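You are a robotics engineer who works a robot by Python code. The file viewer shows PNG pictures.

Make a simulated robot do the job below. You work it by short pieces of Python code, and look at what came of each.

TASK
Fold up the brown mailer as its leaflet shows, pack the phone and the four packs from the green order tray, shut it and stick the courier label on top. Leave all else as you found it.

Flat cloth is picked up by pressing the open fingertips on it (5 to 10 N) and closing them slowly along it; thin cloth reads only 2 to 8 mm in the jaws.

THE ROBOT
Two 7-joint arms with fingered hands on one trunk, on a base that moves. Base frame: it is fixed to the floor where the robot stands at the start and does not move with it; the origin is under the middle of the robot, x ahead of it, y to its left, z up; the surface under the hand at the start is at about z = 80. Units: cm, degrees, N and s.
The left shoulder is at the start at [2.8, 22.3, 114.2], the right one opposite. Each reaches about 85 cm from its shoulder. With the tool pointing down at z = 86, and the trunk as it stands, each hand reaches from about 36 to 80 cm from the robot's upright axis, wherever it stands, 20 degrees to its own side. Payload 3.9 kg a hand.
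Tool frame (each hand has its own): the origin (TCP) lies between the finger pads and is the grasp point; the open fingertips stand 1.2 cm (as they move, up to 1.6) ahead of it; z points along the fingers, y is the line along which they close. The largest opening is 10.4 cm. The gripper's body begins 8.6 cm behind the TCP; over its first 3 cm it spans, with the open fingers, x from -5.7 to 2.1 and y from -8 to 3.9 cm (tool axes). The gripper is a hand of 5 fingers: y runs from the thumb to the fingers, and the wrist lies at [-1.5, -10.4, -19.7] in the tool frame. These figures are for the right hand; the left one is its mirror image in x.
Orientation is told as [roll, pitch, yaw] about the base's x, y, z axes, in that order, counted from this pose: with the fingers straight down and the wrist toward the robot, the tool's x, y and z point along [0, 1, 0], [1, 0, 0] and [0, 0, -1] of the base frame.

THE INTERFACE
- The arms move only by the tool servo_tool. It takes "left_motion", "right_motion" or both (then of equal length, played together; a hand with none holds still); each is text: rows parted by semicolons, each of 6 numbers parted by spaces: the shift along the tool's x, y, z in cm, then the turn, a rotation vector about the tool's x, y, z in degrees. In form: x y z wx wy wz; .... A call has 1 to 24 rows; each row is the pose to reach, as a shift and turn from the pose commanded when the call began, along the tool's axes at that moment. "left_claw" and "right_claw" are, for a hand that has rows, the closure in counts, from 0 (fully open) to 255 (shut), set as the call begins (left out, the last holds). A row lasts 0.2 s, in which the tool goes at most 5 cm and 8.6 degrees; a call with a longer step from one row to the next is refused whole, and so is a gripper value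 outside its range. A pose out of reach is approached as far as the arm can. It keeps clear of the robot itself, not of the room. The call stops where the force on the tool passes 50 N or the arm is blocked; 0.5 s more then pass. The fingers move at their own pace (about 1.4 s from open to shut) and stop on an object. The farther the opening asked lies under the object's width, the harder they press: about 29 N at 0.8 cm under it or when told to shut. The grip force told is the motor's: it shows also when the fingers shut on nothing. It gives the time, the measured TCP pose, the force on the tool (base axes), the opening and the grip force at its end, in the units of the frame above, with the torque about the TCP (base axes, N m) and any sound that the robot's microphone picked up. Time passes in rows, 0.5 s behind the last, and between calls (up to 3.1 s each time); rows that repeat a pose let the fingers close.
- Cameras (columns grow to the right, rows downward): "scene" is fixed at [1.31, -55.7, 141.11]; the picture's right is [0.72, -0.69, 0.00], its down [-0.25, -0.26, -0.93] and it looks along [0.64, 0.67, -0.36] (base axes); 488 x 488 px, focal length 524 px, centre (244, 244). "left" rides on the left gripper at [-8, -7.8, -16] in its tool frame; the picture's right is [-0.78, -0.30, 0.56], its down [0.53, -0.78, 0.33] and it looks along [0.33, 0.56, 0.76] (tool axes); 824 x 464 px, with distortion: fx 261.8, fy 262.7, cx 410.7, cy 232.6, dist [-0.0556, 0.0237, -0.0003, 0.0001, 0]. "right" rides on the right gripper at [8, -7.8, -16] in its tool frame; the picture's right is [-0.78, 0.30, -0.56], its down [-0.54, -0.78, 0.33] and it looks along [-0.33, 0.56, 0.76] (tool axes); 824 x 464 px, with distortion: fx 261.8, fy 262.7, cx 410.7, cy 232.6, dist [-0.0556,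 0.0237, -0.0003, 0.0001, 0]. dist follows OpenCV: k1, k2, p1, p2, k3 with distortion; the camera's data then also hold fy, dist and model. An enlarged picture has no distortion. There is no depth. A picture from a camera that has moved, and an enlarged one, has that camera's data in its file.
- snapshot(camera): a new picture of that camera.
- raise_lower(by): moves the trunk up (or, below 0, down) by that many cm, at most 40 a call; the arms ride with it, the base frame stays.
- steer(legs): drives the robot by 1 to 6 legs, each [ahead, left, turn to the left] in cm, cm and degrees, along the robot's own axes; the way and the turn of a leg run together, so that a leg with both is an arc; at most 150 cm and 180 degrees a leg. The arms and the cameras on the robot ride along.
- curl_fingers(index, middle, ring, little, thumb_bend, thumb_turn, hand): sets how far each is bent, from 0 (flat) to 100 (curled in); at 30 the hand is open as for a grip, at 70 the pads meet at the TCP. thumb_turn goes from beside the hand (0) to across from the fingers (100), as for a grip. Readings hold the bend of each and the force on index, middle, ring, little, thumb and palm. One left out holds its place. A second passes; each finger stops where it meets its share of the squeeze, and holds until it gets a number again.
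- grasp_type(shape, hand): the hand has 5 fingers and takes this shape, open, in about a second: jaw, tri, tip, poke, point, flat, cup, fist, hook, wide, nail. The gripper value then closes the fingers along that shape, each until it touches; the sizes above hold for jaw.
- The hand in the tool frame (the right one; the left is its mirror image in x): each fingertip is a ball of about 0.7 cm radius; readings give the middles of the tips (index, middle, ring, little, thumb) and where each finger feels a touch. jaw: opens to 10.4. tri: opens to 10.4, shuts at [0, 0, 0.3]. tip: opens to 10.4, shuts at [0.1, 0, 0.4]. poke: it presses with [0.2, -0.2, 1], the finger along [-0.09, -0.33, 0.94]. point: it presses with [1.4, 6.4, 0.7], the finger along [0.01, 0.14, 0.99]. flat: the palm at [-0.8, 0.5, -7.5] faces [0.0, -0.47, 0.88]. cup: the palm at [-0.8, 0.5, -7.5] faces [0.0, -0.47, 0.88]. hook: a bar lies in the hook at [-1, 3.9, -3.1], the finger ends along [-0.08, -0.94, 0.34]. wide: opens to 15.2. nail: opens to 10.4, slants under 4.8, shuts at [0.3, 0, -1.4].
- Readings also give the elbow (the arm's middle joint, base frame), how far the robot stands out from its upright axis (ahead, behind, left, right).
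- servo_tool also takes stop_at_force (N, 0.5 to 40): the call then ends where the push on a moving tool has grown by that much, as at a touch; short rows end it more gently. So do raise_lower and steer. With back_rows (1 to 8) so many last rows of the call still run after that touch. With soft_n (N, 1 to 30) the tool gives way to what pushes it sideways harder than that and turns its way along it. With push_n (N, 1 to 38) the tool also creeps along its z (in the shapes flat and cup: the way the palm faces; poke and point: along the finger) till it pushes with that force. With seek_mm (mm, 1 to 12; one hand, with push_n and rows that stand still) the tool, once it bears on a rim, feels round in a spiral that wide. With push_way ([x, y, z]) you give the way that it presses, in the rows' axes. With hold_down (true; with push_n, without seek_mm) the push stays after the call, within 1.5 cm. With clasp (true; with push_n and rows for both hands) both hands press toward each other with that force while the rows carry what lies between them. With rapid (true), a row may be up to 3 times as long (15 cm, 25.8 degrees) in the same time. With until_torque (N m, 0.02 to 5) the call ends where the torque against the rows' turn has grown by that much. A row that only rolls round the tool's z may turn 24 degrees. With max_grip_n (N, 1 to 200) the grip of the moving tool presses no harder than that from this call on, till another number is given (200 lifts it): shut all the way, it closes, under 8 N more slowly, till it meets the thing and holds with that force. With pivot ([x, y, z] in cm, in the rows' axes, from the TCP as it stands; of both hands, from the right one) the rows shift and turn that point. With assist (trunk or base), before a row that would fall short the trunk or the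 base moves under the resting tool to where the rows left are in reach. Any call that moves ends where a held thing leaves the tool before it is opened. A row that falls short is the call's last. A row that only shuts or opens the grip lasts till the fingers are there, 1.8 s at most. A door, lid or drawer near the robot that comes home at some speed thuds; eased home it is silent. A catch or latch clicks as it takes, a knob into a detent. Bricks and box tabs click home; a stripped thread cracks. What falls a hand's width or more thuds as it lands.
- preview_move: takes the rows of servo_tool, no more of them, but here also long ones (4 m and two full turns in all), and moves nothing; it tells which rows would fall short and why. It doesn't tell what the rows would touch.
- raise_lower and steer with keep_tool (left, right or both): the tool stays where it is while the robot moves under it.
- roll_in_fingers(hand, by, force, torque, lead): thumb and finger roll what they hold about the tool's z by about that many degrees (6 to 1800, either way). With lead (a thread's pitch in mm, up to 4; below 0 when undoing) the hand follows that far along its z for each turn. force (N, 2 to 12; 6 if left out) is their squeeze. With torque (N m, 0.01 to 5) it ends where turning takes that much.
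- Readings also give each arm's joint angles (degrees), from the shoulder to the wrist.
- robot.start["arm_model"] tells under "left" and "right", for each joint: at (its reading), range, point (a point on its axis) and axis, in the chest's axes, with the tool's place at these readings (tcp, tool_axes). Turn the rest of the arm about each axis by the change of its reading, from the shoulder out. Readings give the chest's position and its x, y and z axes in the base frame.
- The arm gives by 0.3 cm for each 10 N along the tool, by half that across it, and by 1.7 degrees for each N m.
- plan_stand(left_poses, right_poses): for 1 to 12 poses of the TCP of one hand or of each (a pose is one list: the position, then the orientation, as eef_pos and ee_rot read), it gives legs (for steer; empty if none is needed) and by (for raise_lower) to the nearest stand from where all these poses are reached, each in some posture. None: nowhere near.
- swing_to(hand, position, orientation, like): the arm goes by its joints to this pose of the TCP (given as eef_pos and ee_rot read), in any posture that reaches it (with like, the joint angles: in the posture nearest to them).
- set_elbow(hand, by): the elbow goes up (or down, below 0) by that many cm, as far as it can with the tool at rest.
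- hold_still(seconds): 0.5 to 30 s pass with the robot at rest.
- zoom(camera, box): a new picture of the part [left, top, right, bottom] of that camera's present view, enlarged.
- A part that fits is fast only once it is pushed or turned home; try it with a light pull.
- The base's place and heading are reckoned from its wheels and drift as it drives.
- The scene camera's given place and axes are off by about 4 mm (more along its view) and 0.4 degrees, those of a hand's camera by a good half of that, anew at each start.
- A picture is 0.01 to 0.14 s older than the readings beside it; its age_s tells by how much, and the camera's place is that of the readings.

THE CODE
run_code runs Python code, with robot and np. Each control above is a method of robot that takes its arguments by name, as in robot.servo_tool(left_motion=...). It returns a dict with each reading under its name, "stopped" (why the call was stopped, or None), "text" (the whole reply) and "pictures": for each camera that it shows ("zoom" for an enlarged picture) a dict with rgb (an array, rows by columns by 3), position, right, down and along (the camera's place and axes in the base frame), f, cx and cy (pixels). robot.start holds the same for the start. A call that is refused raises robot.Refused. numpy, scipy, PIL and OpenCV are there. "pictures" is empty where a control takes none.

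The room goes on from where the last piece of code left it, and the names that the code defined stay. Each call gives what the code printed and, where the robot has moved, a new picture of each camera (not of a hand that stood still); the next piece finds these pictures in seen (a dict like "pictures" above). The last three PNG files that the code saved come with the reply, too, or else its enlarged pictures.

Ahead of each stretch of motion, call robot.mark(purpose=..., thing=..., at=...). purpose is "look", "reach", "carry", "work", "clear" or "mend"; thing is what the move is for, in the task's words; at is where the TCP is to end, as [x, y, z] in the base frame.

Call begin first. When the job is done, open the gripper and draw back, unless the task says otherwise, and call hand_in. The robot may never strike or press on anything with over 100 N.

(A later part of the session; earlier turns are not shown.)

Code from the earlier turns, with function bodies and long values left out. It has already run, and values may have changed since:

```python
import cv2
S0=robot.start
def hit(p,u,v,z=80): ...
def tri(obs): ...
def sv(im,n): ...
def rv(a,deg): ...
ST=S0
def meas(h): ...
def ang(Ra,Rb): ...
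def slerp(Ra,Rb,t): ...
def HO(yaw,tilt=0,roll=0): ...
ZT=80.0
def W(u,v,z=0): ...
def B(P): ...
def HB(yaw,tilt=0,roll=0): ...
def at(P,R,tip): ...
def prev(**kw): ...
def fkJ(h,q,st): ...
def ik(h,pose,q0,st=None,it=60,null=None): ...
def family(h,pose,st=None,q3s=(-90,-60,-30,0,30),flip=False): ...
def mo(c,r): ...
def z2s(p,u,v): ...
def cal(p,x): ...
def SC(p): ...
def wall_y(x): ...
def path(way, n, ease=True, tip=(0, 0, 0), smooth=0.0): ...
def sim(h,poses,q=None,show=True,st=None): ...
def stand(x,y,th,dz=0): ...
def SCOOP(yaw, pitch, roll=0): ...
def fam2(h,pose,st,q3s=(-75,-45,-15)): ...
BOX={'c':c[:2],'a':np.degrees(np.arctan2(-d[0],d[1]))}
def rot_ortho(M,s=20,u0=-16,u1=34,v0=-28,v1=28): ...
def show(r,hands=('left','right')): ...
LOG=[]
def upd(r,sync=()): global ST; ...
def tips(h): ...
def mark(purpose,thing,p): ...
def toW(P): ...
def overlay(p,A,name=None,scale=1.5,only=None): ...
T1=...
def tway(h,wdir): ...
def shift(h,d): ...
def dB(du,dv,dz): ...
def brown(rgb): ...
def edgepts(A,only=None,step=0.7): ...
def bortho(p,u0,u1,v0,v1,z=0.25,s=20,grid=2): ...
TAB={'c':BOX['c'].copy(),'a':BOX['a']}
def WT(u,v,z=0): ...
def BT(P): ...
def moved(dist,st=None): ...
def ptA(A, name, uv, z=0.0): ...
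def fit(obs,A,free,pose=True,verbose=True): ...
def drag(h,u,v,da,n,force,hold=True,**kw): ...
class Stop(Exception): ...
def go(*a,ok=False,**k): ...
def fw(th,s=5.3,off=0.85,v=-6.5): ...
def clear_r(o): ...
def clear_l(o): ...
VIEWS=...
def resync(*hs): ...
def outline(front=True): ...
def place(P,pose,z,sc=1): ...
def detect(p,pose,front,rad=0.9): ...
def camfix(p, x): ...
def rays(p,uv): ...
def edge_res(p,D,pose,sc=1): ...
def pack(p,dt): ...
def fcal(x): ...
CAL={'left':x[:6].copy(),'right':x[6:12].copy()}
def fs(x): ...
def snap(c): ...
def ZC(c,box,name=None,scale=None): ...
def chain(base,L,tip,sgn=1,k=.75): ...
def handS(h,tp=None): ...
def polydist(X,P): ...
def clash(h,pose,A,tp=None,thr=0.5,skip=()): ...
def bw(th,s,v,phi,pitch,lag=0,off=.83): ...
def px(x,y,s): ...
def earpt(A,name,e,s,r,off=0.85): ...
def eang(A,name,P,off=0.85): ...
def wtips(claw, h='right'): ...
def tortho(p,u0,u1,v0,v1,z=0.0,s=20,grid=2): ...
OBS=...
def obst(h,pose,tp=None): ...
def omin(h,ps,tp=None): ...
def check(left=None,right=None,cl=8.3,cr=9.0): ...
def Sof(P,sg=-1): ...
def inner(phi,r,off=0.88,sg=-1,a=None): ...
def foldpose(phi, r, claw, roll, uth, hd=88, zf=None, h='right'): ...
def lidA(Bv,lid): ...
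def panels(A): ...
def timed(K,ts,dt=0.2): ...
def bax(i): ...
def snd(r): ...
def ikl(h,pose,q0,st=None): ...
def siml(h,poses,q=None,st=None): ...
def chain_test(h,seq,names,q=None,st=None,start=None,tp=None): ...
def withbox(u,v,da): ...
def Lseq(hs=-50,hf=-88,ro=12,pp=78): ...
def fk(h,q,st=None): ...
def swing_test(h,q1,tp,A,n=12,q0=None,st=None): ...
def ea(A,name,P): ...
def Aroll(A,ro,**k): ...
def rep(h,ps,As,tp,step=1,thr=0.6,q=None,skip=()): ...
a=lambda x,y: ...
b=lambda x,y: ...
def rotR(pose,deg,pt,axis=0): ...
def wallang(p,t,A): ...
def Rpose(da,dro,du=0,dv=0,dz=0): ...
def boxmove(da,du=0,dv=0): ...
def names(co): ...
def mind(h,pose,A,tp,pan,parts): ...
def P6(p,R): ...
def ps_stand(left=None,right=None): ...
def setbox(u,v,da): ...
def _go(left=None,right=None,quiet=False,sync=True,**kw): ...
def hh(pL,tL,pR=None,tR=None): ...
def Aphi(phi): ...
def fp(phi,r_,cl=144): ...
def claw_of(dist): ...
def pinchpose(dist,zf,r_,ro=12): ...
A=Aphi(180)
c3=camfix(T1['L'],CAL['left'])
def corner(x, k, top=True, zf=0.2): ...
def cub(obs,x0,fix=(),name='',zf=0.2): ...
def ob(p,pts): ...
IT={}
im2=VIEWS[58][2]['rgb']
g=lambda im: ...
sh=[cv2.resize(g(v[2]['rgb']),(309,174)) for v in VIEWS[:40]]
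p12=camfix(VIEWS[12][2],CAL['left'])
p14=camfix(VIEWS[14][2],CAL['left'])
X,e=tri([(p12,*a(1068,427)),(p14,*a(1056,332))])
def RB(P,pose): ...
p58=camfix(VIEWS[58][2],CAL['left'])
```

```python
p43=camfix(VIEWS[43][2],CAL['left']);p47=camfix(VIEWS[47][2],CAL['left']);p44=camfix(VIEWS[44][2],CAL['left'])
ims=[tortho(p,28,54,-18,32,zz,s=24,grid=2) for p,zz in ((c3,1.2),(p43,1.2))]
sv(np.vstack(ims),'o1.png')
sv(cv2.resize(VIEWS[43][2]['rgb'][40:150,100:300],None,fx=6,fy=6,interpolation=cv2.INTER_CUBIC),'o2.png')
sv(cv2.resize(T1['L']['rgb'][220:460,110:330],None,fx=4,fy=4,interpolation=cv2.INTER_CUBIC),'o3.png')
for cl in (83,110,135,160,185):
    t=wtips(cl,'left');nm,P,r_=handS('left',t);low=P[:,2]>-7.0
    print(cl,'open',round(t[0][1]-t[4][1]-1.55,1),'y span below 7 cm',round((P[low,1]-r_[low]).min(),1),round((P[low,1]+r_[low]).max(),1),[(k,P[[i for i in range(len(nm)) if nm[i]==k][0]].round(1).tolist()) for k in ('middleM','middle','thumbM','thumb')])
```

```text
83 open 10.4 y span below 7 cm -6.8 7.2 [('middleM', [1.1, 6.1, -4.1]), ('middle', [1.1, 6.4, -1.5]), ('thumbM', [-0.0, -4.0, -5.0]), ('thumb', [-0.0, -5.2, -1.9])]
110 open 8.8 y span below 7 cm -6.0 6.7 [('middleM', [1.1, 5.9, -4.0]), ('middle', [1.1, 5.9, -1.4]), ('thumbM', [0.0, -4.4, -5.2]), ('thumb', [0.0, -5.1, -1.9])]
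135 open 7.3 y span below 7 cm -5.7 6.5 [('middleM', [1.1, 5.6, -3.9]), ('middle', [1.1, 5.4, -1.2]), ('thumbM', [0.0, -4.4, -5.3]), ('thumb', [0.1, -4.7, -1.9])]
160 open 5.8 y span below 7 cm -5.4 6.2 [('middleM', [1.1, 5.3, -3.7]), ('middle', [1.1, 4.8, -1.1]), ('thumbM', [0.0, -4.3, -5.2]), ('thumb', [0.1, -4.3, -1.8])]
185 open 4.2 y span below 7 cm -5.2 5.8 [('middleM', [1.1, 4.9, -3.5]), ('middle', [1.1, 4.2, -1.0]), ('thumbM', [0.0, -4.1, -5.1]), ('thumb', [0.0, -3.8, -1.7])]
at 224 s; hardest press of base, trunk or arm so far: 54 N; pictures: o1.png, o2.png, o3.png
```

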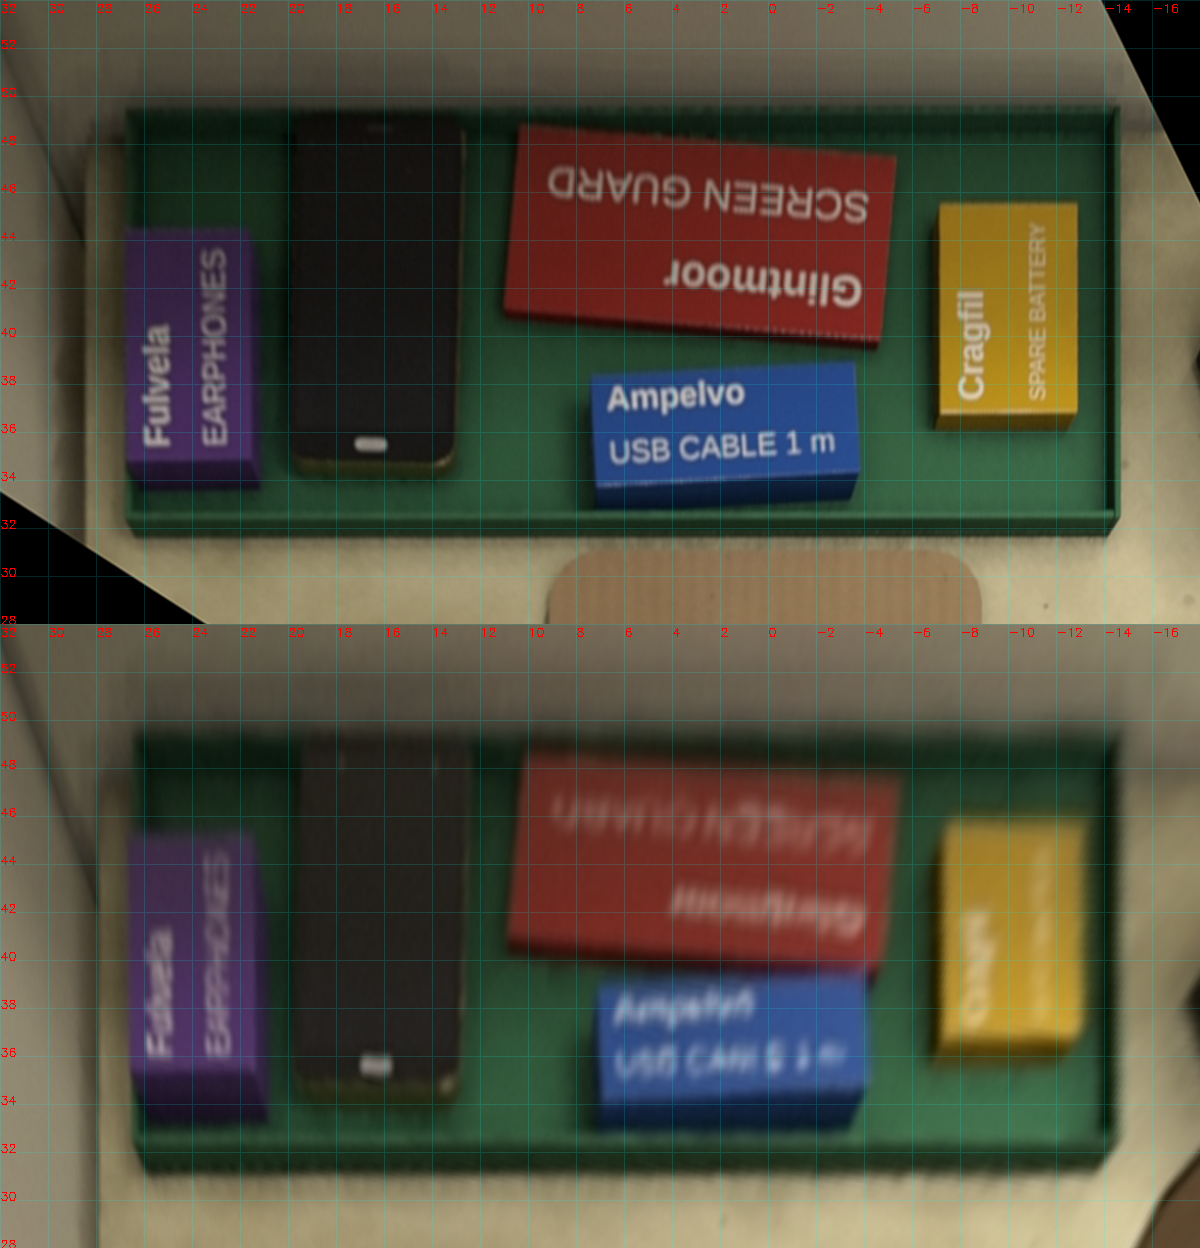

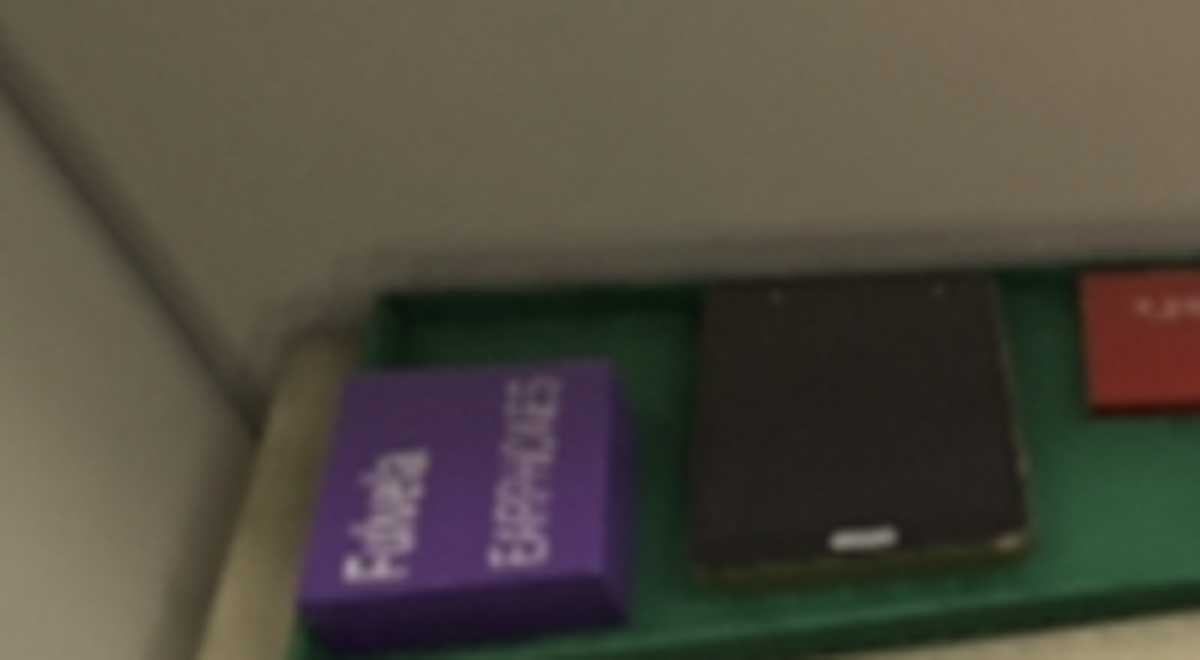

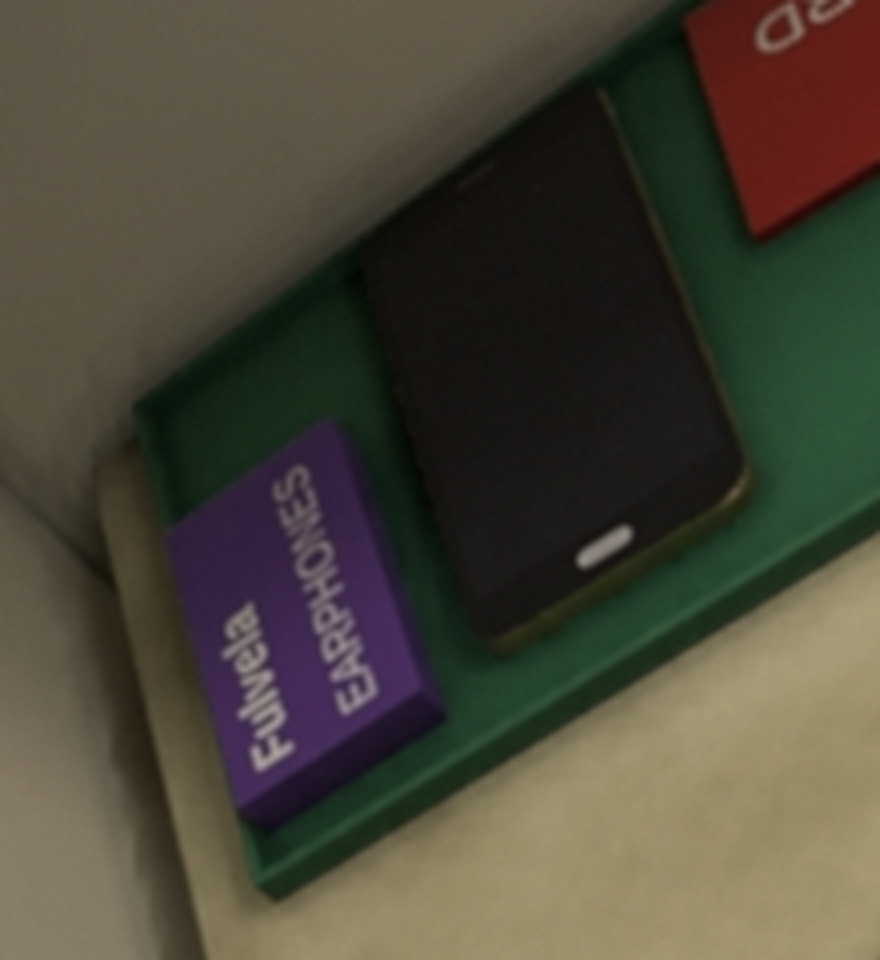

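```python
IT.update(red=np.array([44.4,2.8,-4.8,7.75,15.8,0.55]),blue=np.array([36.0,1.85,2.6,4.55,10.9,1.45]),yellow=np.array([41.3,-10.0,0,8.7,5.75,0.95]),purple=np.array([39.3,24.05,0,9.7,5.1,1.52]),phone=np.array([42.2,16.3,-0.5,14.4,7.1,1.05]))
def HT(yaw,tilt=0,roll=0): return HO(yaw+TAB['a'],tilt,roll)
def armS(h,pts):
    S=[]
    for t in np.linspace(0.15,0.85,5): S.append(('upper',pts[1]+(pts[3]-pts[1])*t,5.8))
    S.append(('elbow',pts[3],7.2))
    for t in np.linspace(0.2,0.9,6): S.append(('fore',pts[3]+(pts[5]-pts[3])*t,5.0))
    return [s[0] for s in S],np.array([s[1] for s in S]),np.array([s[2] for s in S])
def room(h,pose,pts,tp,A_=None,hand_table=False):
    n1,P1,r1=handS(h,tp);n2,P2,r2=armS(h,pts);nm=n1+n2;Xw=np.vstack([pose[0]+P1@pose[1].T,P2]);r=np.r_[r1,r2];X=BT(Xw);out={}
    def put(k,d,mask=None):
        d=d-r
        if mask is not None: d=np.where(mask,d,99)
        i=d.argmin();out[k+'/'+nm[i]]=d[i]
    put('lwall',31.3-X[:,1]);put('bwall',50.8-X[:,0])
    bx=lambda lo,hi:np.linalg.norm(np.maximum(0,np.maximum(np.array(lo)-X,X-np.array(hi))),axis=1)
    put('shelf',bx((29.3,-70,31.6),(52,30,70)));put('counter',bx((-60,-99,-80),(52,-64,9.6)))
    put('table',bx((-16,-62,-10),(52,29,0)),np.array([hand_table or k in('upper','elbow','fore','wrist','cam','ring') and r_>2 for k,r_ in zip(nm,r)]))
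    for k,(u0,u1,v0,v1,zz) in OBS.items(): put(k,bx((u0,v0,-9),(u1,v1,zz)))
    if A_ is not None:
        Xb=B(Xw)
        for k,Q in panels(A_).items():
            if k in('base','eFL','eFR','eBL','eBR','rL','rR'): continue
            put(k,polydist(Xb,Q-[0,0,.07])-.13)
    return out
def worst(o,n=2): return ' '.join('%s %.1f'%(k,o[k]) for k in sorted(o,key=o.get)[:n])
def swivel(pts):
    s,e,w=pts[1],pts[3],pts[5];ax=(w-s)/np.linalg.norm(w-s);d=np.array([0,0,-1.]);d=d-ax*(d@ax);d/=np.linalg.norm(d);l=np.cross(d,ax)*-1
    x=e-s;return round(float(np.degrees(np.arctan2(x@l,x@d))))
def run(h,seq,names,q,st,start,tp,A_,mode='l',verbose=True):
    prevp=start
    for k,(sp,nm) in enumerate(zip(seq,names)):
        ps=path([prevp,sp],None);oo=(siml(h,ps,q=q,st=st) if mode=='l' else sim(h,ps,q=q,show=False,st=st));q=oo[-1][0];prevp=sp;o={}
        for p,x in zip(ps,oo):
            for kk,v in room(h,p,x[2],tp[k] if isinstance(tp,list) else tp,A_).items(): o[kk]=min(o.get(kk,99),v)
        if verbose: print('  %-7s'%nm,q.round().astype(int),'e%.1f'%max(x[1] for x in oo),'sw',swivel(oo[-1][2]),'el',oo[-1][2][3].round().astype(int),worst(o,3))
    return q
def drive_sim(h,pose,q,s0,s1,tp,A_,n=12,mode='l'):
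    o={}
    for t in np.linspace(0,1,n+1)[1:]:
        st=stand(*(np.array(s0)+(np.array(s1)-np.array(s0))*t));q,e,pts=(ikl(h,pose,q,st) if mode=='l' else ik(h,pose,q,st))
        for kk,v in room(h,pose,pts,tp,A_).items(): o[kk]=min(o.get(kk,99),v)
    print('  drive  ',q.round().astype(int),'e%.1f'%e,'sw',swivel(pts),'el',pts[3].round().astype(int),worst(o,3));return q
BOXnow={'c':BOX['c'].copy(),'a':BOX['a']};Lnow=meas('left');qL=np.array(ST['left_joint angles']);s0=(-2.23,-10.77,12.6)
print('swivel now',swivel(fk('left',qL)[1]))
Lup=(Lnow[0]+[0,0,7.5],Lnow[1]);t110=wtips(110,'left');t50=wtips(50,'left')
for s1,hov in (((9.6,-3.5,-42),(WT(12,4,10),HT(30,10))),((9.6,-3.5,-42),(WT(14,2,9),HT(10,15))),((9.6,-6,-45),(WT(14,2,9),HT(10,15)))):
  for mode in 'lm':
    BOX.update(BOXnow);print(s1,BT(hov[0]).round(),mode)
    q=run('left',[Lup,(WT(2,6,11),slerp(Lup[1],hov[1],0.4))],['up','out'],qL,None,Lnow,t110,None,mode)
    setbox(4,-16,-50)
    q=run('left',[hov],['hover'],q,None,(WT(2,6,11),slerp(Lup[1],hov[1],0.4)),t110,A,mode)
    q=drive_sim('left',hov,q,s0,s1,t110,A,mode=mode)
BOX.update(BOXnow)
```

```text
swivel now 66
(9.6, -3.5, -42) [12.  4. 10.] l
  up      [  87   12  -85   74   56 -107  144] e0.0 sw 83 el [ 26  23 110] lwall/elbow 11.5 table/ring 14.7 btray/thumb 21.1
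  out     [ 93  27 -97  85  53 -93 121] e0.0 sw 95 el [ 22  31 114] lwall/elbow 3.8 table/ring 20.6 shelf/cam 21.8
  hover   [  93   17 -102   64   47  -67   84] e0.0 sw 101 el [ 25  26 113] lwall/elbow 4.2 F/thumb 4.6 SL/thumb 4.9
  drive   [  98  107 -110  141   33 -100  113] e0.0 sw 96 el [ 42  40 113] lwall/elbow -3.7 F/thumb 4.6 SL/thumb 4.9
(9.6, -3.5, -42) [12.  4. 10.] m
  up      [  76   10  -69   74   39 -115  136] e0.0 sw 66 el [ 25  22 105] lwall/elbow 12.8 table/ring 14.7 table/elbow 19.0
  out     [  79   26  -75   85   37 -103  111] e0.0 sw 75 el [ 21  30 107] lwall/elbow 4.3 table/elbow 19.8 table/ring 20.6
  hover   [ 83  18 -83  64  34 -73  75] e0.0 sw 82 el [ 24  26 109] lwall/elbow 4.6 F/thumb 4.6 SL/thumb 4.9
  drive   [ 68 105 -86 141  36 -95 120] e0.0 sw 105 el [ 44  39 117] lwall/elbow -3.2 F/thumb 4.6 SL/thumb 4.9
(9.6, -3.5, -42) [14.  2.  9.] l
  up      [  87   12  -85   74   56 -107  144] e0.0 sw 83 el [ 26  23 110] lwall/elbow 11.5 table/ring 14.7 btray/thumb 21.1
  out     [ 93  30 -98  90  49 -88 118] e0.0 sw 96 el [ 21  32 114] lwall/elbow 2.2 table/ring 20.2 shelf/cam 22.0
  hover   [  92   20 -105   66   44  -48   74] e0.0 sw 103 el [ 24  27 113] lwall/elbow 2.5 F/thumb 4.0 SL/thumb 4.3
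  drive   [  94  111 -113  141   19  -81  101] e0.0 sw 100 el [ 40  41 113] lwall/elbow -5.1 F/thumb 4.3 SL/thumb 4.4
(9.6, -3.5, -42) [14.  2.  9.] m
  up      [  76   10  -69   74   39 -115  136] e0.0 sw 66 el [ 25  22 105] lwall/elbow 12.8 table/ring 14.7 table/elbow 19.0
  out     [ 78  30 -76  90  35 -97 108] e0.0 sw 76 el [ 20  32 107] lwall/elbow 2.6 table/elbow 19.8 table/ring 20.2
  hover   [ 82  21 -85  66  35 -54  63] e0.0 sw 84 el [ 23  28 108] lwall/elbow 2.8 F/thumb 4.0 SL/thumb 4.3
  drive   [ 66 109 -92 141  19 -78 111] e0.0 sw 111 el [ 42  40 118] lwall/elbow -4.5 F/thumb 4.3 SL/thumb 4.4
(9.6, -6, -45) [14.  2.  9.] l
  up      [  87   12  -85   74   56 -107  144] e0.0 sw 83 el [ 26  23 110] lwall/elbow 11.5 table/ring 14.7 btray/thumb 21.1
  out     [ 93  30 -98  90  49 -88 118] e0.0 sw 96 el [ 21  32 114] lwall/elbow 2.2 table/ring 20.2 shelf/cam 22.0
  hover   [  92   20 -105   66   44  -48   74] e0.0 sw 103 el [ 24  27 113] lwall/elbow 2.5 F/thumb 4.0 SL/thumb 4.3
  drive   [  93  123 -113  142   17  -74   97] e0.0 sw 101 el [ 36  39 114] lwall/elbow -3.9 F/thumb 4.3 SL/thumb 4.4
(9.6, -6, -45) [14.  2.  9.] m
  up      [  76   10  -69   74   39 -115  136] e0.0 sw 66 el [ 25  22 105] lwall/elbow 12.8 table/ring 14.7 table/elbow 19.0
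  out     [ 78  30 -76  90  35 -97 108] e0.0 sw 76 el [ 20  32 107] lwall/elbow 2.6 table/elbow 19.8 table/ring 20.2
  hover   [ 82  21 -85  66  35 -54  63] e0.0 sw 84 el [ 23  28 108] lwall/elbow 2.8 F/thumb 4.0 SL/thumb 4.3
  drive   [ 65 119 -96 142  16 -70 112] e0.0 sw 117 el [ 39  38 121] lwall/elbow -3.5 F/thumb 4.3 SL/thumb 4.4
at 224 s; hardest press of base, trunk or arm so far: 54 N; pictures: none, as the robot has not moved
```

```python
def set_sw(h,pose,q,target,st=None):
    q=np.array(q,float)
    for _ in range(80):
        P,R,pts,axs,J=fkJ(h,q,st or ST);sw=swivel(pts)
        if abs(sw-target)<=1: break
        n=np.linalg.svd(J)[2][-1];c=[ik(h,pose,q+s*n*2.0,st) for s in (1,-1)]
        q=min(c,key=lambda x:abs(swivel(x[2])-target))[0]
    return q
def ipose(nm_,yaw,z,tilt=0,roll=0,du=0,dv=0): return (WT(IT[nm_][0]+du,IT[nm_][1]+dv,z),HT(yaw,tilt,roll))
def cycle(pick,place,via=None):
    up=(pick[0]+[0,0,2.5],pick[1]);pv=BT(pick[0])
    o1=(WT(27,max(4,pv[1]-9),7),slerp(pick[1],HT(15),0.6));o2=(WT(15,1,9.5),HT(20));o3=(place[0]*[1,1,0]+[0,0,ZT+9.5],place[1])
    return [o2,o1,up,pick,up,o1,o2,o3,place,o3],['o2','o1','up','PICK','up','o1','o2','over','PLACE','over']
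def test(s1,box,sw0,mode,items=('blue','purple','phone','yellow')):
    setbox(*box);st=stand(*s1)
    hov=(WT(13,0,10),HT(15,0));q=ik('left',hov,[60,20,-30,60,30,-70,40])[0];q=set_sw('left',hov,q,sw0)
    print(s1,box,mode,q.round(),np.round(fk('left',q,st)[1][1],1))
    q=drive_sim('left',hov,q,s0,s1,t110,A,mode=mode);cur=hov
    for nm_ in items:
        pk,pl_,tp={'blue':(ipose('blue',2,1.7),(W(-0.3,0,2),HB(0)),wtips(160,'left')),'purple':(ipose('purple',8,1.6,roll=8,dv=-0.5),(W(-1,0,3),HB(60,0,8)),wtips(66,'left')),
          'phone':(ipose('phone',75,1.4,roll=-5),(W(-0.3,0,4.3),HB(-10,0,-5)),t110),'yellow':(ipose('yellow',-75,1.5,roll=12),(W(-0.3,0,5.2),HB(10,0,12)),wtips(135,'left'))}[nm_]
        seq,names=cycle(pk,pl_);print(nm_);q=run('left',seq,names,q,st,cur,tp,A,mode);cur=seq[-1]
test((9.6,-4,-42),(10.5,-17,-15),35,'l')
BOX.update(BOXnow)
```

```text
(9.6, -4, -42) (10.5, -17, -15) l [ 69.   3. -38.  52.  16. -77.  35.] [ 26.6  10.6 114.2]
  drive   [ -28   57   40  136   34 -105   73] e0.0 sw 63 el [40 37 99] lwall/elbow -0.7 SL/thumb 3.6 F/thumb 4.0
blue
  o2      [ -30   60   40  132   35 -103   78] e0.0 sw 68 el [ 41  37 101] lwall/elbow -1.0 dL/indexP 4.5 SL/thumb 4.6
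  o1      [-28  66  37 105  40 -78  58] e0.0 sw 72 el [ 43  37 103] lwall/elbow -1.1 tuck/cam 1.7 lid/cam 3.4
  up      [  7  79  -8  80  52 -57  50] e0.0 sw 87 el [ 50  33 108] lwall/elbow 0.3 tuck/cam 1.9 shelf/wrist 2.8
  PICK    [  8  76 -10  78  49 -55  50] e0.0 sw 86 el [ 50  32 106] dL/wrist 3.1 shelf/wrist 3.9 lwall/elbow 4.2
  up      [  7  79  -8  80  52 -57  50] e0.0 sw 87 el [ 50  33 108] shelf/wrist 2.8 dL/wrist 3.8 lwall/elbow 4.0
  o1      [  3 113 -38 105  56 -40  96] e0.0 sw 133 el [ 48  32 126] tuck/cam 1.9 lid/cam 3.1 dL/cam 3.2
  o2      [ 10 120 -40 132  51 -60 122] e0.0 sw 131 el [ 46  32 129] tuck/cam 1.7 lid/cam 3.5 dL/palm 3.8
  over    [-33 112  16 134  47 -66 105] e0.0 sw 116 el [ 54  27 124] lid/middleP 1.0 IL/middle 1.0 IL/thumb 1.1
  PLACE   [-52 117  19 129  33 -62 119] e0.0 sw 125 el [ 56  23 121] B/middleP 0.5 lid/middleP 0.6 lid/ringP 1.1
  over    [-32 113  15 134  47 -65 106] e0.0 sw 118 el [ 54  27 124] lid/middleP 0.6 B/middleP 0.6 B/middleM 1.1
purple
  o2      [ 14 118 -41 132  51 -62 120] e0.0 sw 129 el [ 46  33 128] lid/middleM -0.6 lid/index -0.2 dL/middleM -0.2
  o1      [  9 119 -56 100  58 -27  93] e0.0 sw 146 el [ 46  33 129] lwall/elbow 3.2 dL/palm 5.1 SL/thumb 5.2
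  up      [ -5  94 -25  52  90 -33  26] e0.0 sw 122 el [ 50  34 115] shelf/wrist 1.8 lwall/little 2.2 bwall/middleM 4.0
  PICK    [ -3  88 -20  50  82 -35  25] e0.0 sw 114 el [ 50  34 112] lwall/little 2.2 shelf/wrist 3.2 bwall/middleM 4.0
  up      [ -7  94 -24  52  91 -33  26] e0.0 sw 123 el [ 50  34 115] shelf/wrist 2.0 lwall/little 2.2 bwall/middleM 4.0
  o1      [  1 122 -54 100  56 -22 100] e0.0 sw 152 el [ 47  31 130] shelf/wrist 1.8 lwall/little 3.3 bwall/middleM 5.5
  o2      [  7 122 -39 132  51 -58 124] e0.0 sw 134 el [ 46  31 130] SL/thumb 3.8 IL/thumb 4.3 F/thumb 4.4
  over    [-52 135  35 115  88 -90 148] e0.0 sw 126 el [ 57  13 126] IL/middle 1.4 SL/middle 1.4 IL/thumb 1.5
  PLACE   [-61 139  32 111  84 -82 153] e0.0 sw 132 el [ 58  10 124] dR/cam 0.9 F/thumb 1.6 lid/cam 1.8
  over    [-53 135  36 115  88 -91 148] e0.0 sw 126 el [ 57  13 126] dR/cam 1.7 F/thumb 1.8 lid/cam 2.0
phone
  o2      [ -35   63   42  132   37 -100   81] e0.0 sw 72 el [ 41  38 103] lwall/elbow -1.7 SL/index 1.0 SL/thumb 1.1
  o1      [-28  71  33 103  37 -90  88] e0.0 sw 78 el [ 45  36 105] lwall/elbow -1.5 tuck/cam 1.5 lid/cam 3.9
  up      [ 56  60 -23  28  16 -79  86] e0.0 sw 54 el [ 56  21 105] lwall/elbow 0.6 shelf/wrist 1.2 bwall/cam 1.8
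  PICK    [ 57  58 -24  22  15 -74  86] e0.0 sw 53 el [ 57  20 105] bwall/cam 1.8 shelf/wrist 3.7 shelf/fore 4.7
  up      [ 56  60 -23  28  16 -79  86] e0.0 sw 54 el [ 56  21 105] bwall/cam 1.8 shelf/wrist 2.4 lwall/ringP 7.8
  o1      [-27  71  33 103  36 -91  87] e0.0 sw 77 el [ 45  36 105] lwall/elbow 0.2 shelf/wrist 1.2 bwall/cam 3.9
  o2      [ -35   63   42  132   36 -100   81] e0.0 sw 72 el [ 41  38 103] lwall/elbow -1.7 tuck/cam 1.5 lid/cam 3.9
  over    [-28  94  18 133  46 -63  82] e0.0 sw 99 el [ 51  33 116] lwall/elbow -1.5 lid/ringM -0.1 lid/middleM 0.4
  PLACE   [-41 101  16 131  34 -54  97] e0.0 sw 112 el [ 53  30 118] B/ringM -0.4 lid/ringM -0.3 F/thumb 0.5
  over    [-25  94  15 133  46 -63  83] e0.0 sw 100 el [ 51  33 116] lid/ringM -0.3 B/ringM -0.3 B/ring 0.6
yellow
  o2      [ -33   62   41  132   36 -102   80] e0.0 sw 70 el [ 41  37 102] lwall/elbow -1.3 lid/ringP 0.4 lid/middleP 0.6
  o1      [-39  64  48 103  53 -61  22] e0.0 sw 74 el [ 41  38 104] lwall/elbow -2.3 dL/palm 3.3 SL/thumb 5.3
  up      [-66 118  26  54 164 -31 -80] e2.7 sw 136 el [ 57  21 118] lwall/elbow -1.7 shelf/fore -0.5 dL/cam 0.8
  PICK    [-66 118  24  58 164 -26 -80] e3.8 sw 138 el [ 57  22 118] shelf/fore 0.3 printer/middleP 2.8 bwall/little 3.9
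  up      [-66 118  26  54 164 -31 -80] e3.2 sw 136 el [ 57  21 118] shelf/fore -0.5 printer/middleP 2.8 bwall/little 3.9
  o1      [-18 130 -43 103 150  11 -10] e1.6 sw 164 el [ 51  24 132] shelf/fore -0.2 dL/cam 0.8 shelf/wrist 1.4
  o2      [-22 147 -50 130 164  26  24] e4.8 sw -179 el [ 49  16 138] dL/palm 3.3 dL/indexP 4.6 SL/thumb 4.7
  over    [-27 147 -27 132 164  29   4] e10.5 sw 169 el [ 50  14 137] lid/middleP 0.8 IL/middle 1.1 SL/middle 1.2
  PLACE   [-37 147 -23 129 164  33   7] e10.3 sw 172 el [ 53  12 134] lid/middleP 0.5 B/middleM 0.8 F/thumbM 1.2
  over    [-27 147 -27 132 164  29   4] e10.5 sw 169 el [ 50  14 137] lid/middleP 0.6 B/middleM 1.0 F/thumb 1.4
at 224 s; hardest press of base, trunk or arm so far: 54 N; pictures: none, as the robot has not moved
```

```python
def lim(y,z,R):
    lo,hi=80,125
    for _ in range(9):
        m=(lo+hi)/2
        if 'None' in ps_stand([((m,y,z),R)]): hi=m
        else: lo=m
    return lo,ps_stand([((lo,y,z),R)])
for y,z_ in ((20,82),(20,60),(20,100),(10,82)):
    print(y,z_,lim(y,z_,HO(0,0)))
st=stand(10.8,-0.2,-17.4);print(fk('left',[60,20,0,2,0,0,0],st)[1][[1,3,5]].round(1),np.linalg.norm(np.diff(fk('left',[60,20,0,2,0,0,0],st)[1][[1,5]],axis=0)))
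```

```text
20 82 (98.984375, 'legs: [[15.0, 7.5, 0.0], [0.0, 0.0, -90.0]] by: 0.0')
20 60 (98.10546875, 'legs: [[15.0, 7.5, 0.0], [0.0, 0.0, -30.0]] by: -20.0')
20 100 (100.390625, 'legs: [[15.0, 7.5, 0.0], [0.0, 0.0, -90.0]] by: 10.0')
10 82 (101.708984375, 'legs: [[15.0, 7.5, 0.0], [0.0, 0.0, -90.0]] by: 0.0')
[[ 20.2  20.2 114.2]
 [ 49.1  22.9  98.8]
 [ 74.3  25.9  82.3]] 63.06400500746187
at 224 s; hardest press of base, trunk or arm so far: 54 N; pictures: scene
```

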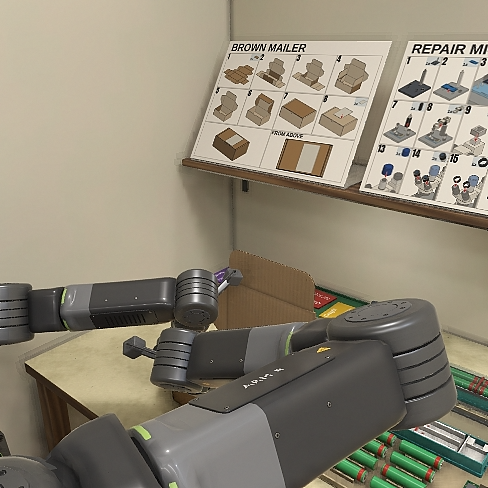

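```python
def stand2(x,y,th,by=0):
    f=9.3*(abs(by)/20)**1.4;Rz=rv([0,0,1],th);Rp=rv([0,1,0],f/45*57.3)
    return {'chest position':Rz@(np.array(S0['chest position'])+[f,0,by])+[x,y,0],'chest axes':(Rz@Rp@np.array(S0['chest axes']).T).T}
def drive_sim(h,pose,q,s0,s1,tp,A_,n=12,mode='l'):
    o={}
    for t in np.linspace(0,1,n+1)[1:]:
        st=stand2(*(np.array(s0)+(np.array(s1)-np.array(s0))*t));q,e,pts=(ikl(h,pose,q,st) if mode=='l' else ik(h,pose,q,st))
        for kk,v in room(h,pose,pts,tp,A_).items(): o[kk]=min(o.get(kk,99),v)
    print('  drive  ',q.round().astype(int),'e%.1f'%e,'sw',swivel(pts),'el',pts[3].round().astype(int),worst(o,3));return q
def cycle(pick,place):
    up=(pick[0]+[0,0,2.5],pick[1]);pv=BT(pick[0])
    o1=(WT(30,np.clip(pv[1]-12,-2,6),6.5),slerp(pick[1],HT(10),0.6));o2=(WT(19,-7,9.5),slerp(o1[1],place[1],0.5));o3=(place[0]*[1,1,0]+[0,0,ZT+9.5],place[1])
    return [o2,o1,up,pick,up,o1,o2,o3,place,o3],['o2','o1','up','PICK','up','o1','o2','over','PLACE','over']
def test(s1,box,mode,hov,items=('yellow','blue','purple','phone','red')):
    BOX.update(BOXnow);mid=(WT(2,-1,11),slerp(Lup[1],hov[1],0.4))
    q=run('left',[Lup,mid],['up','out'],qL,None,Lnow,t110,None,mode);setbox(*box);st=stand2(*s1)
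    q=run('left',[hov],['hover'],q,None,mid,t110,A,mode)
    q=drive_sim('left',hov,q,s0+(0,),s1[:3]+(0,),t110,A,mode=mode);q=drive_sim('left',hov,q,s1[:3]+(0,),s1,t110,A,mode=mode);cur=hov;print(np.round(fk('left',q,st)[1][1],1))
    for nm_ in items:
        pk,pl_,tp={'blue':(ipose('blue',2,1.7),(W(-0.3,0,2),HB(10)),wtips(160,'left')),'purple':(ipose('purple',8,1.6,roll=8,dv=-0.5),(W(-1,0,3),HB(60,0,8)),wtips(66,'left')),
          'phone':(ipose('phone',75,1.4,roll=-5),(W(-0.6,0,4.3),HB(-10,0,-5)),t110),'yellow':(ipose('yellow',0,1.5),(W(-0.5,0,1.5),HB(60,0,0)),wtips(83,'left')),'red':(ipose('red',-4,1.4,du=-3),(W(-0.6,0,5),HB(0)),t110)}[nm_]
        seq,names=cycle(pk,pl_);print(nm_);q=run('left',seq,names,q,st,cur,tp,A,mode);cur=seq[-1]
    return q
test((9.6,-9,-22,-14),(9,-17.5,-60),'l',(WT(14,-5,11),HT(30,0)))
BOX.update(BOXnow)
```

```text
up      [  87   12  -85   74   56 -107  144] e0.0 sw 83 el [ 26  23 110] lwall/elbow 11.5 table/ring 14.7 btray/thumb 21.1
  out     [ 93  18 -94  80  57 -95 123] e0.0 sw 93 el [ 24  26 113] lwall/elbow 8.3 table/ring 20.7 shelf/cam 21.7
  hover   [ 92  -2 -96  36  60 -69  68] e0.0 sw 95 el [ 28  15 113] F/thumb 3.0 SL/index 5.0 IL/thumb 5.4
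  drive   [  98   67 -101  118   53  -95  109] e0.0 sw 96 el [ 45  32 115] F/thumb 3.0 lwall/elbow 4.1 SL/index 5.2
  drive   [ 136   71 -107  126   72 -108  103] e0.0 sw 91 el [ 47  33 106] F/thumb 3.0 lwall/elbow 3.7 SL/index 5.2
[25.8  8.5 99.8]
yellow
  o2      [ 136   75 -112  119   69  -86   73] e0.0 sw 90 el [ 46  34 105] F/thumb 1.3 IL/thumb 1.7 SL/thumb 2.1
  o1      [ 130   72 -115   96   68  -72   60] e0.0 sw 94 el [ 47  33 105] SL/thumb 0.7 IL/thumb 0.7 F/thumb 0.9
  up      [ 116   47 -113   59   80  -57   45] e0.0 sw 105 el [ 56  21 105] shelf/wrist 1.7 bwall/middleM 2.3 dL/cam 3.4
  PICK    [ 114   48 -113   60   79  -55   46] e0.0 sw 106 el [ 56  21 104] bwall/middleM 2.3 shelf/wrist 3.3 dL/wrist 3.8
  up      [ 116   47 -113   59   80  -57   45] e0.0 sw 105 el [ 56  21 105] shelf/wrist 2.1 bwall/middleM 2.3 dL/wrist 4.5
  o1      [ 131   71 -116   96   68  -71   60] e0.0 sw 95 el [ 47  33 105] shelf/wrist 1.7 dL/cam 3.4 lwall/elbow 4.0
  o2      [ 138   75 -113  119   69  -85   73] e0.0 sw 91 el [ 46  34 105] SL/thumb 0.7 IL/thumb 0.7 F/thumb 0.9
  over    [ 137   58 -110  133   75  -92   99] e0.0 sw 101 el [ 50  27 110] IL/middle 1.0 SL/middle 1.2 SL/index 1.3
  PLACE   [ 127   58 -117  136   61  -87  107] e0.0 sw 104 el [ 52  27 107] F/thumb 2.1 IL/little 2.2 dR/cam 2.3
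  over    [ 137   58 -110  133   75  -92   99] e0.0 sw 101 el [ 50  27 111] IL/little 2.2 F/thumb 2.3 dR/cam 2.6
blue
  o2      [ 138   81 -112  117   77  -73   43] e0.0 sw 86 el [ 43  36 103] lwall/elbow 0.3 IL/middle 1.0 SL/middle 1.0
  o1      [ 131   71 -116   96   68  -72   61] e0.0 sw 95 el [ 47  33 105] lwall/elbow 0.6 SL/thumb 1.8 F/thumb 2.2
  up      [ 125   69 -117   79   74  -60   44] e0.0 sw 98 el [ 49  31 105] shelf/wrist 2.8 lwall/elbow 4.2 dL/cam 6.2
  PICK    [ 123   69 -118   79   73  -56   46] e0.0 sw 100 el [ 49  31 104] shelf/wrist 3.9 lwall/elbow 5.4 dL/cam 7.0
  up      [ 125   69 -117   79   74  -60   44] e0.0 sw 98 el [ 49  31 105] shelf/wrist 2.8 lwall/elbow 5.4 dL/cam 7.3
  o1      [ 131   71 -116   96   68  -72   61] e0.0 sw 95 el [ 47  33 105] shelf/wrist 3.0 lwall/elbow 4.1 tuck/cam 6.0
  o2      [ 138   81 -112  117   77  -73   43] e0.0 sw 86 el [ 43  36 103] lwall/elbow 0.3 SL/thumb 1.3 F/thumb 1.5
  over    [ 137   73 -110  129   87  -64   35] e0.0 sw 91 el [ 46  34 106] lwall/elbow 0.4 SL/index 0.9 IL/middle 1.1
  PLACE   [ 129   75 -116  132   73  -56   40] e0.0 sw 96 el [ 46  34 104] B/middleP 0.8 lid/middleP 0.8 F/thumbM 1.2
  over    [ 137   73 -110  129   87  -64   35] e0.0 sw 91 el [ 46  34 106] B/middleP 0.8 lid/middleP 0.8 B/middleM 1.4
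purple
  o2      [ 138   70 -115  118   68  -90   75] e0.0 sw 94 el [ 47  33 107] lid/middleM 0.0 lid/index 0.5 IL/index 1.4
  o1      [ 135   79 -118   94   66  -73   52] e0.0 sw 91 el [ 44  35 104] lwall/elbow 1.1 F/thumb 1.3 SL/thumb 1.5
  up      [ 124   71 -119   48   85  -55   12] e0.0 sw 99 el [ 48  32 104] lwall/elbow 1.0 shelf/wrist 1.8 lwall/little 2.2
  PICK    [ 121   72 -120   48   86  -51   13] e0.0 sw 102 el [ 48  32 103] lwall/little 2.2 shelf/wrist 3.2 bwall/middleM 4.0
  up      [ 124   71 -119   48   85  -55   12] e0.0 sw 99 el [ 48  32 104] shelf/wrist 2.0 lwall/little 2.2 bwall/middleM 4.0
  o1      [ 136   79 -120   94   66  -73   52] e0.0 sw 91 el [ 44  35 104] lwall/elbow 1.0 shelf/wrist 1.8 bwall/middleM 4.9
  o2      [ 140   70 -117  118   68  -89   75] e0.0 sw 95 el [ 47  32 107] lwall/elbow 1.1 F/thumb 1.3 SL/thumb 1.5
  over    [ 139   52 -112  131   78  -96   98] e0.0 sw 106 el [ 51  25 112] SL/index 1.4 IL/index 1.4 F/thumb 1.7
  PLACE   [ 131   52 -118  134   67  -92  104] e0.0 sw 108 el [ 53  24 110] dR/cam 0.9 F/thumb 1.6 lid/cam 1.8
  over    [ 139   52 -112  131   78  -96   98] e0.0 sw 106 el [ 51  25 112] dR/cam 1.7 F/thumb 1.8 lid/cam 2.0
phone
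  o2      [ 139   81 -114  117   77  -73   48] e0.0 sw 86 el [ 43  36 103] lwall/elbow 0.2 IL/middle 1.0 SL/middle 1.2
  o1      [ 133   72 -119   94   62  -85   85] e0.0 sw 96 el [ 47  33 105] lwall/elbow 0.2 F/thumb 1.3 SL/thumb 1.4
  up      [ 111   45 -118   23   76  -78   83] e0.0 sw 111 el [ 56  20 103] shelf/wrist 1.3 bwall/cam 1.8 lwall/elbow 4.1
  PICK    [ 109   46 -117   24   76  -76   86] e0.0 sw 112 el [ 56  20 102] bwall/cam 1.8 shelf/wrist 3.7 lwall/ringP 7.8
  up      [ 111   45 -118   23   76  -78   83] e0.0 sw 111 el [ 56  20 103] bwall/cam 1.8 shelf/wrist 2.4 lwall/ringP 7.8
  o1      [ 134   72 -121   94   63  -84   85] e0.0 sw 96 el [ 47  33 105] shelf/wrist 1.3 bwall/cam 3.3 lwall/elbow 3.7
  o2      [ 141   81 -116  117   77  -72   48] e0.0 sw 86 el [ 43  36 103] lwall/elbow 0.2 F/thumb 1.3 SL/thumb 1.4
  over    [ 137   75 -113  120  108  -59    2] e0.0 sw 91 el [ 46  34 105] lwall/elbow 0.1 lid/ringM 0.2 IL/middle 1.0
  PLACE   [ 132   76 -117  122  102  -52    2] e0.0 sw 94 el [ 46  34 104] B/ringM -0.1 lid/ringM -0.0 F/thumb 0.2
  over    [ 137   75 -113  120  108  -59    2] e0.0 sw 91 el [ 46  34 105] lid/ringM -0.0 B/ringM -0.0 F/thumb 0.4
red
  o2      [ 141   82 -116  115   81  -69   35] e0.0 sw 86 el [ 43  36 103] lwall/elbow 0.0 lid/ringM 0.7 IL/index 1.0
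  o1      [ 134   71 -120   95   69  -69   59] e0.0 sw 96 el [ 47  33 106] lwall/elbow 0.2 F/thumb 1.8 SL/thumb 1.8
  up      [ 121   60 -118   58   90  -52   23] e0.0 sw 104 el [ 52  28 105] shelf/wrist 1.7 bwall/ringM 2.6 bwall/middleP 4.3
  PICK    [ 118   60 -119   58   90  -49   25] e0.0 sw 106 el [ 52  28 104] bwall/ringM 2.6 shelf/wrist 3.4 lwall/elbow 9.4
  up      [ 121   60 -118   58   90  -52   23] e0.0 sw 104 el [ 52  28 105] shelf/wrist 2.2 bwall/ringM 2.6 lwall/elbow 9.4
  o1      [ 136   71 -123   95   70  -69   59] e0.0 sw 97 el [ 47  33 106] shelf/wrist 1.7 lwall/elbow 4.0 bwall/middleP 4.3
  o2      [ 143   82 -118  115   81  -69   35] e0.0 sw 86 el [ 43  36 103] lwall/elbow 0.0 F/thumb 1.7 SL/thumb 1.8
  over    [ 142   74 -116  126   94  -60   20] e0.0 sw 92 el [ 45  34 106] lwall/elbow 0.1 lid/middleM 0.6 SL/middle 1.0
  PLACE   [ 137   76 -120  129   87  -54   22] e0.0 sw 94 el [ 45  34 105] F/thumb 0.2 B/middleM 0.3 lid/middleM 0.3
  over    [ 142   74 -116  126   95  -60   20] e0.0 sw 92 el [ 45  34 106] F/thumb 0.4 lid/middleM 0.4 B/middleM 0.5
at 224 s; hardest press of base, trunk or arm so far: 54 N; pictures: none, as the robot has not moved
```

```python
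r=robot.snapshot(camera='scene');print({k:v for k,v in r.items() if 'force' in k})
for i,nm_ in ((52,'va.png'),(68,'vb.png'),(57,'vc.png')):
    sv(cv2.resize(g(VIEWS[i][2]['rgb']),None,fx=1.5,fy=1.5,interpolation=cv2.INTER_CUBIC),nm_)
```

```text
{}
at 224 s; hardest press of base, trunk or arm so far: 54 N; pictures: va.png, vb.png, vc.png
```

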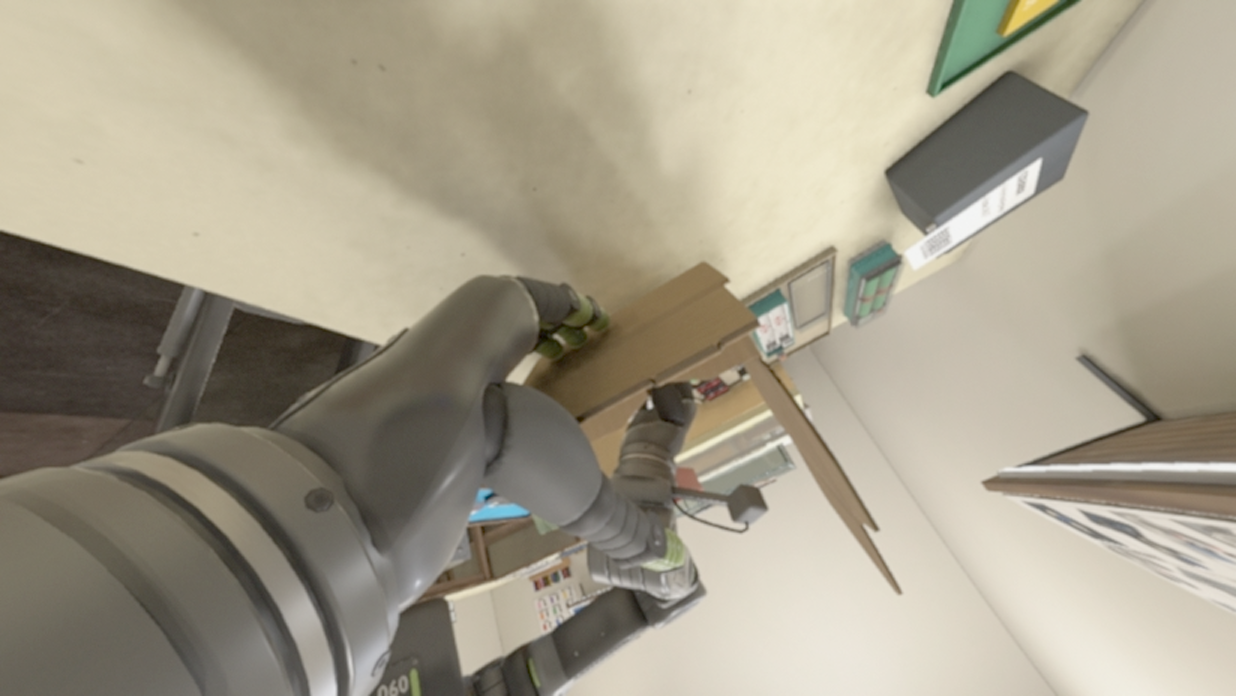

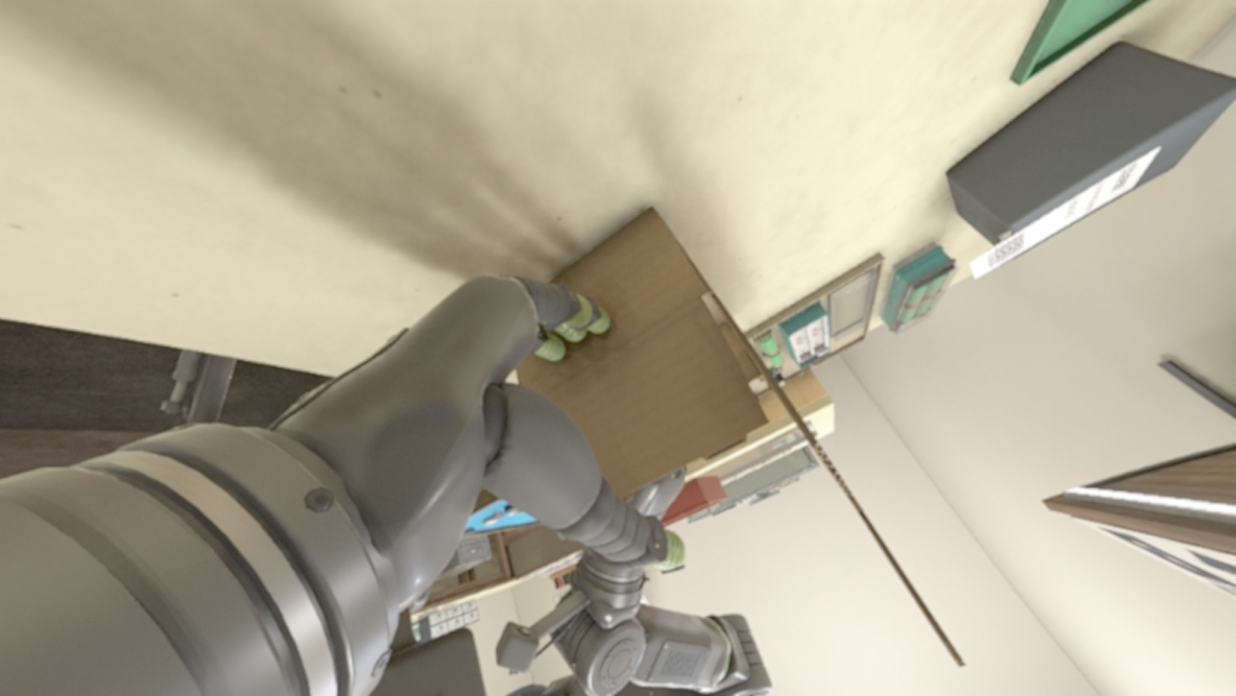

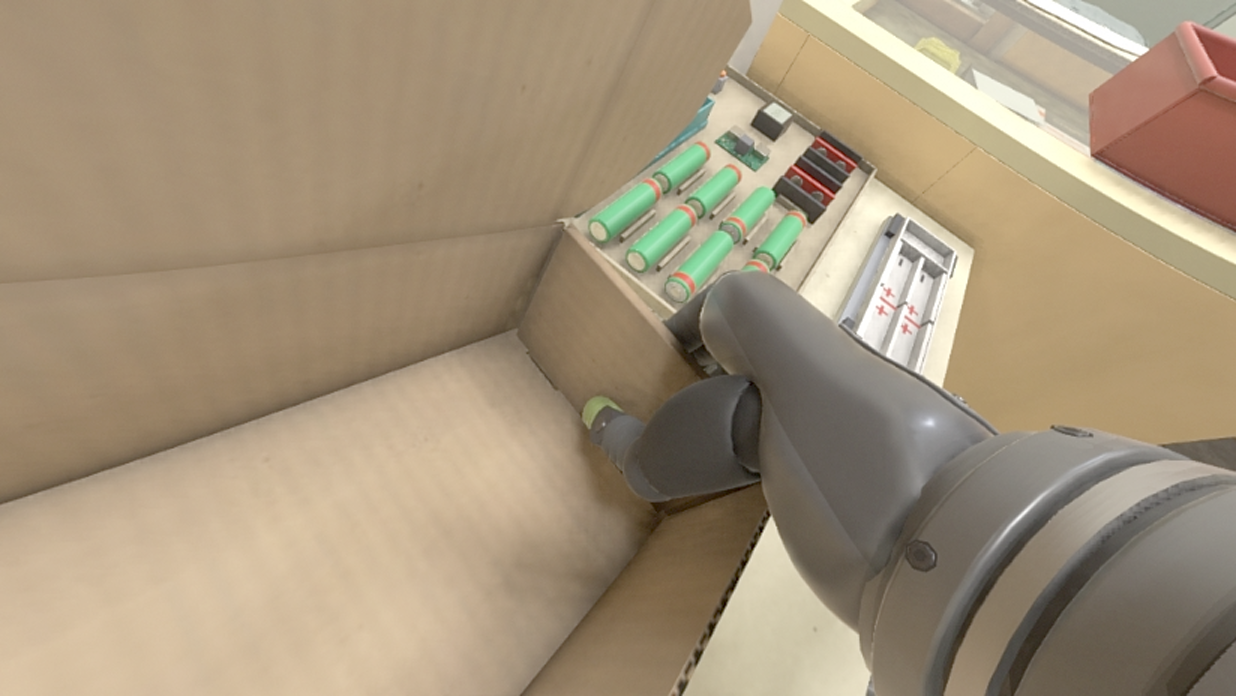

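```python
pv=lambda i:camfix(VIEWS[i][2],CAL[VIEWS[i][0]])
sv(cv2.resize(g(VIEWS[55][2]['rgb']),None,fx=1.5,fy=1.5,interpolation=cv2.INTER_CUBIC),'va.png')
sv(cv2.resize(g(VIEWS[54][2]['rgb']),None,fx=1.5,fy=1.5,interpolation=cv2.INTER_CUBIC),'vb.png')
sv(cv2.resize(g(VIEWS[50][2]['rgb']),None,fx=1.5,fy=1.5,interpolation=cv2.INTER_CUBIC),'vc.png')
print(BT(hit(pv(57),*a(1092,155),89.6)).round(1),BT(hit(pv(57),*a(1236,228),89.6)).round(1))
X,e=tri([(pv(57),*a(1090,95)),(pv(68),*a(726,497))]);print(BT(X).round(1),e)
X,e=tri([(pv(57),*a(1187,22)),(pv(68),*a(717,477))]);print(BT(X).round(1),e)
X,e=tri([(pv(57),*a(1092,155)),(pv(68),*a(717,477))]);print(BT(X).round(1),e)
X,e=tri([(pv(57),*a(1187,22)),(pv(68),*a(726,497))]);print(BT(X).round(1),e)
print([BT(hit(pv(42),*a(*q),0)).round(1) for q in ((945,357),(1100,338))])
```

```text
[-14.8 -64.    9.6] [-25.6 -64.6   9.6]
[ -5.3 -41.7  15.6] [0.09, 0.09]
[104.3 401.5  51.3] [1.35, 1.35]
[ -6.5 -42.5  13.4] [1.28, 1.28]
[-17.9 -92.7  13.8] [0.04, 0.04]
[array([-109.3, -119.6,  -80. ]), array([-184. , -167.2,  -80. ])]
at 224 s; hardest press of base, trunk or arm so far: 54 N; pictures: va.png, vb.png, vc.png
```

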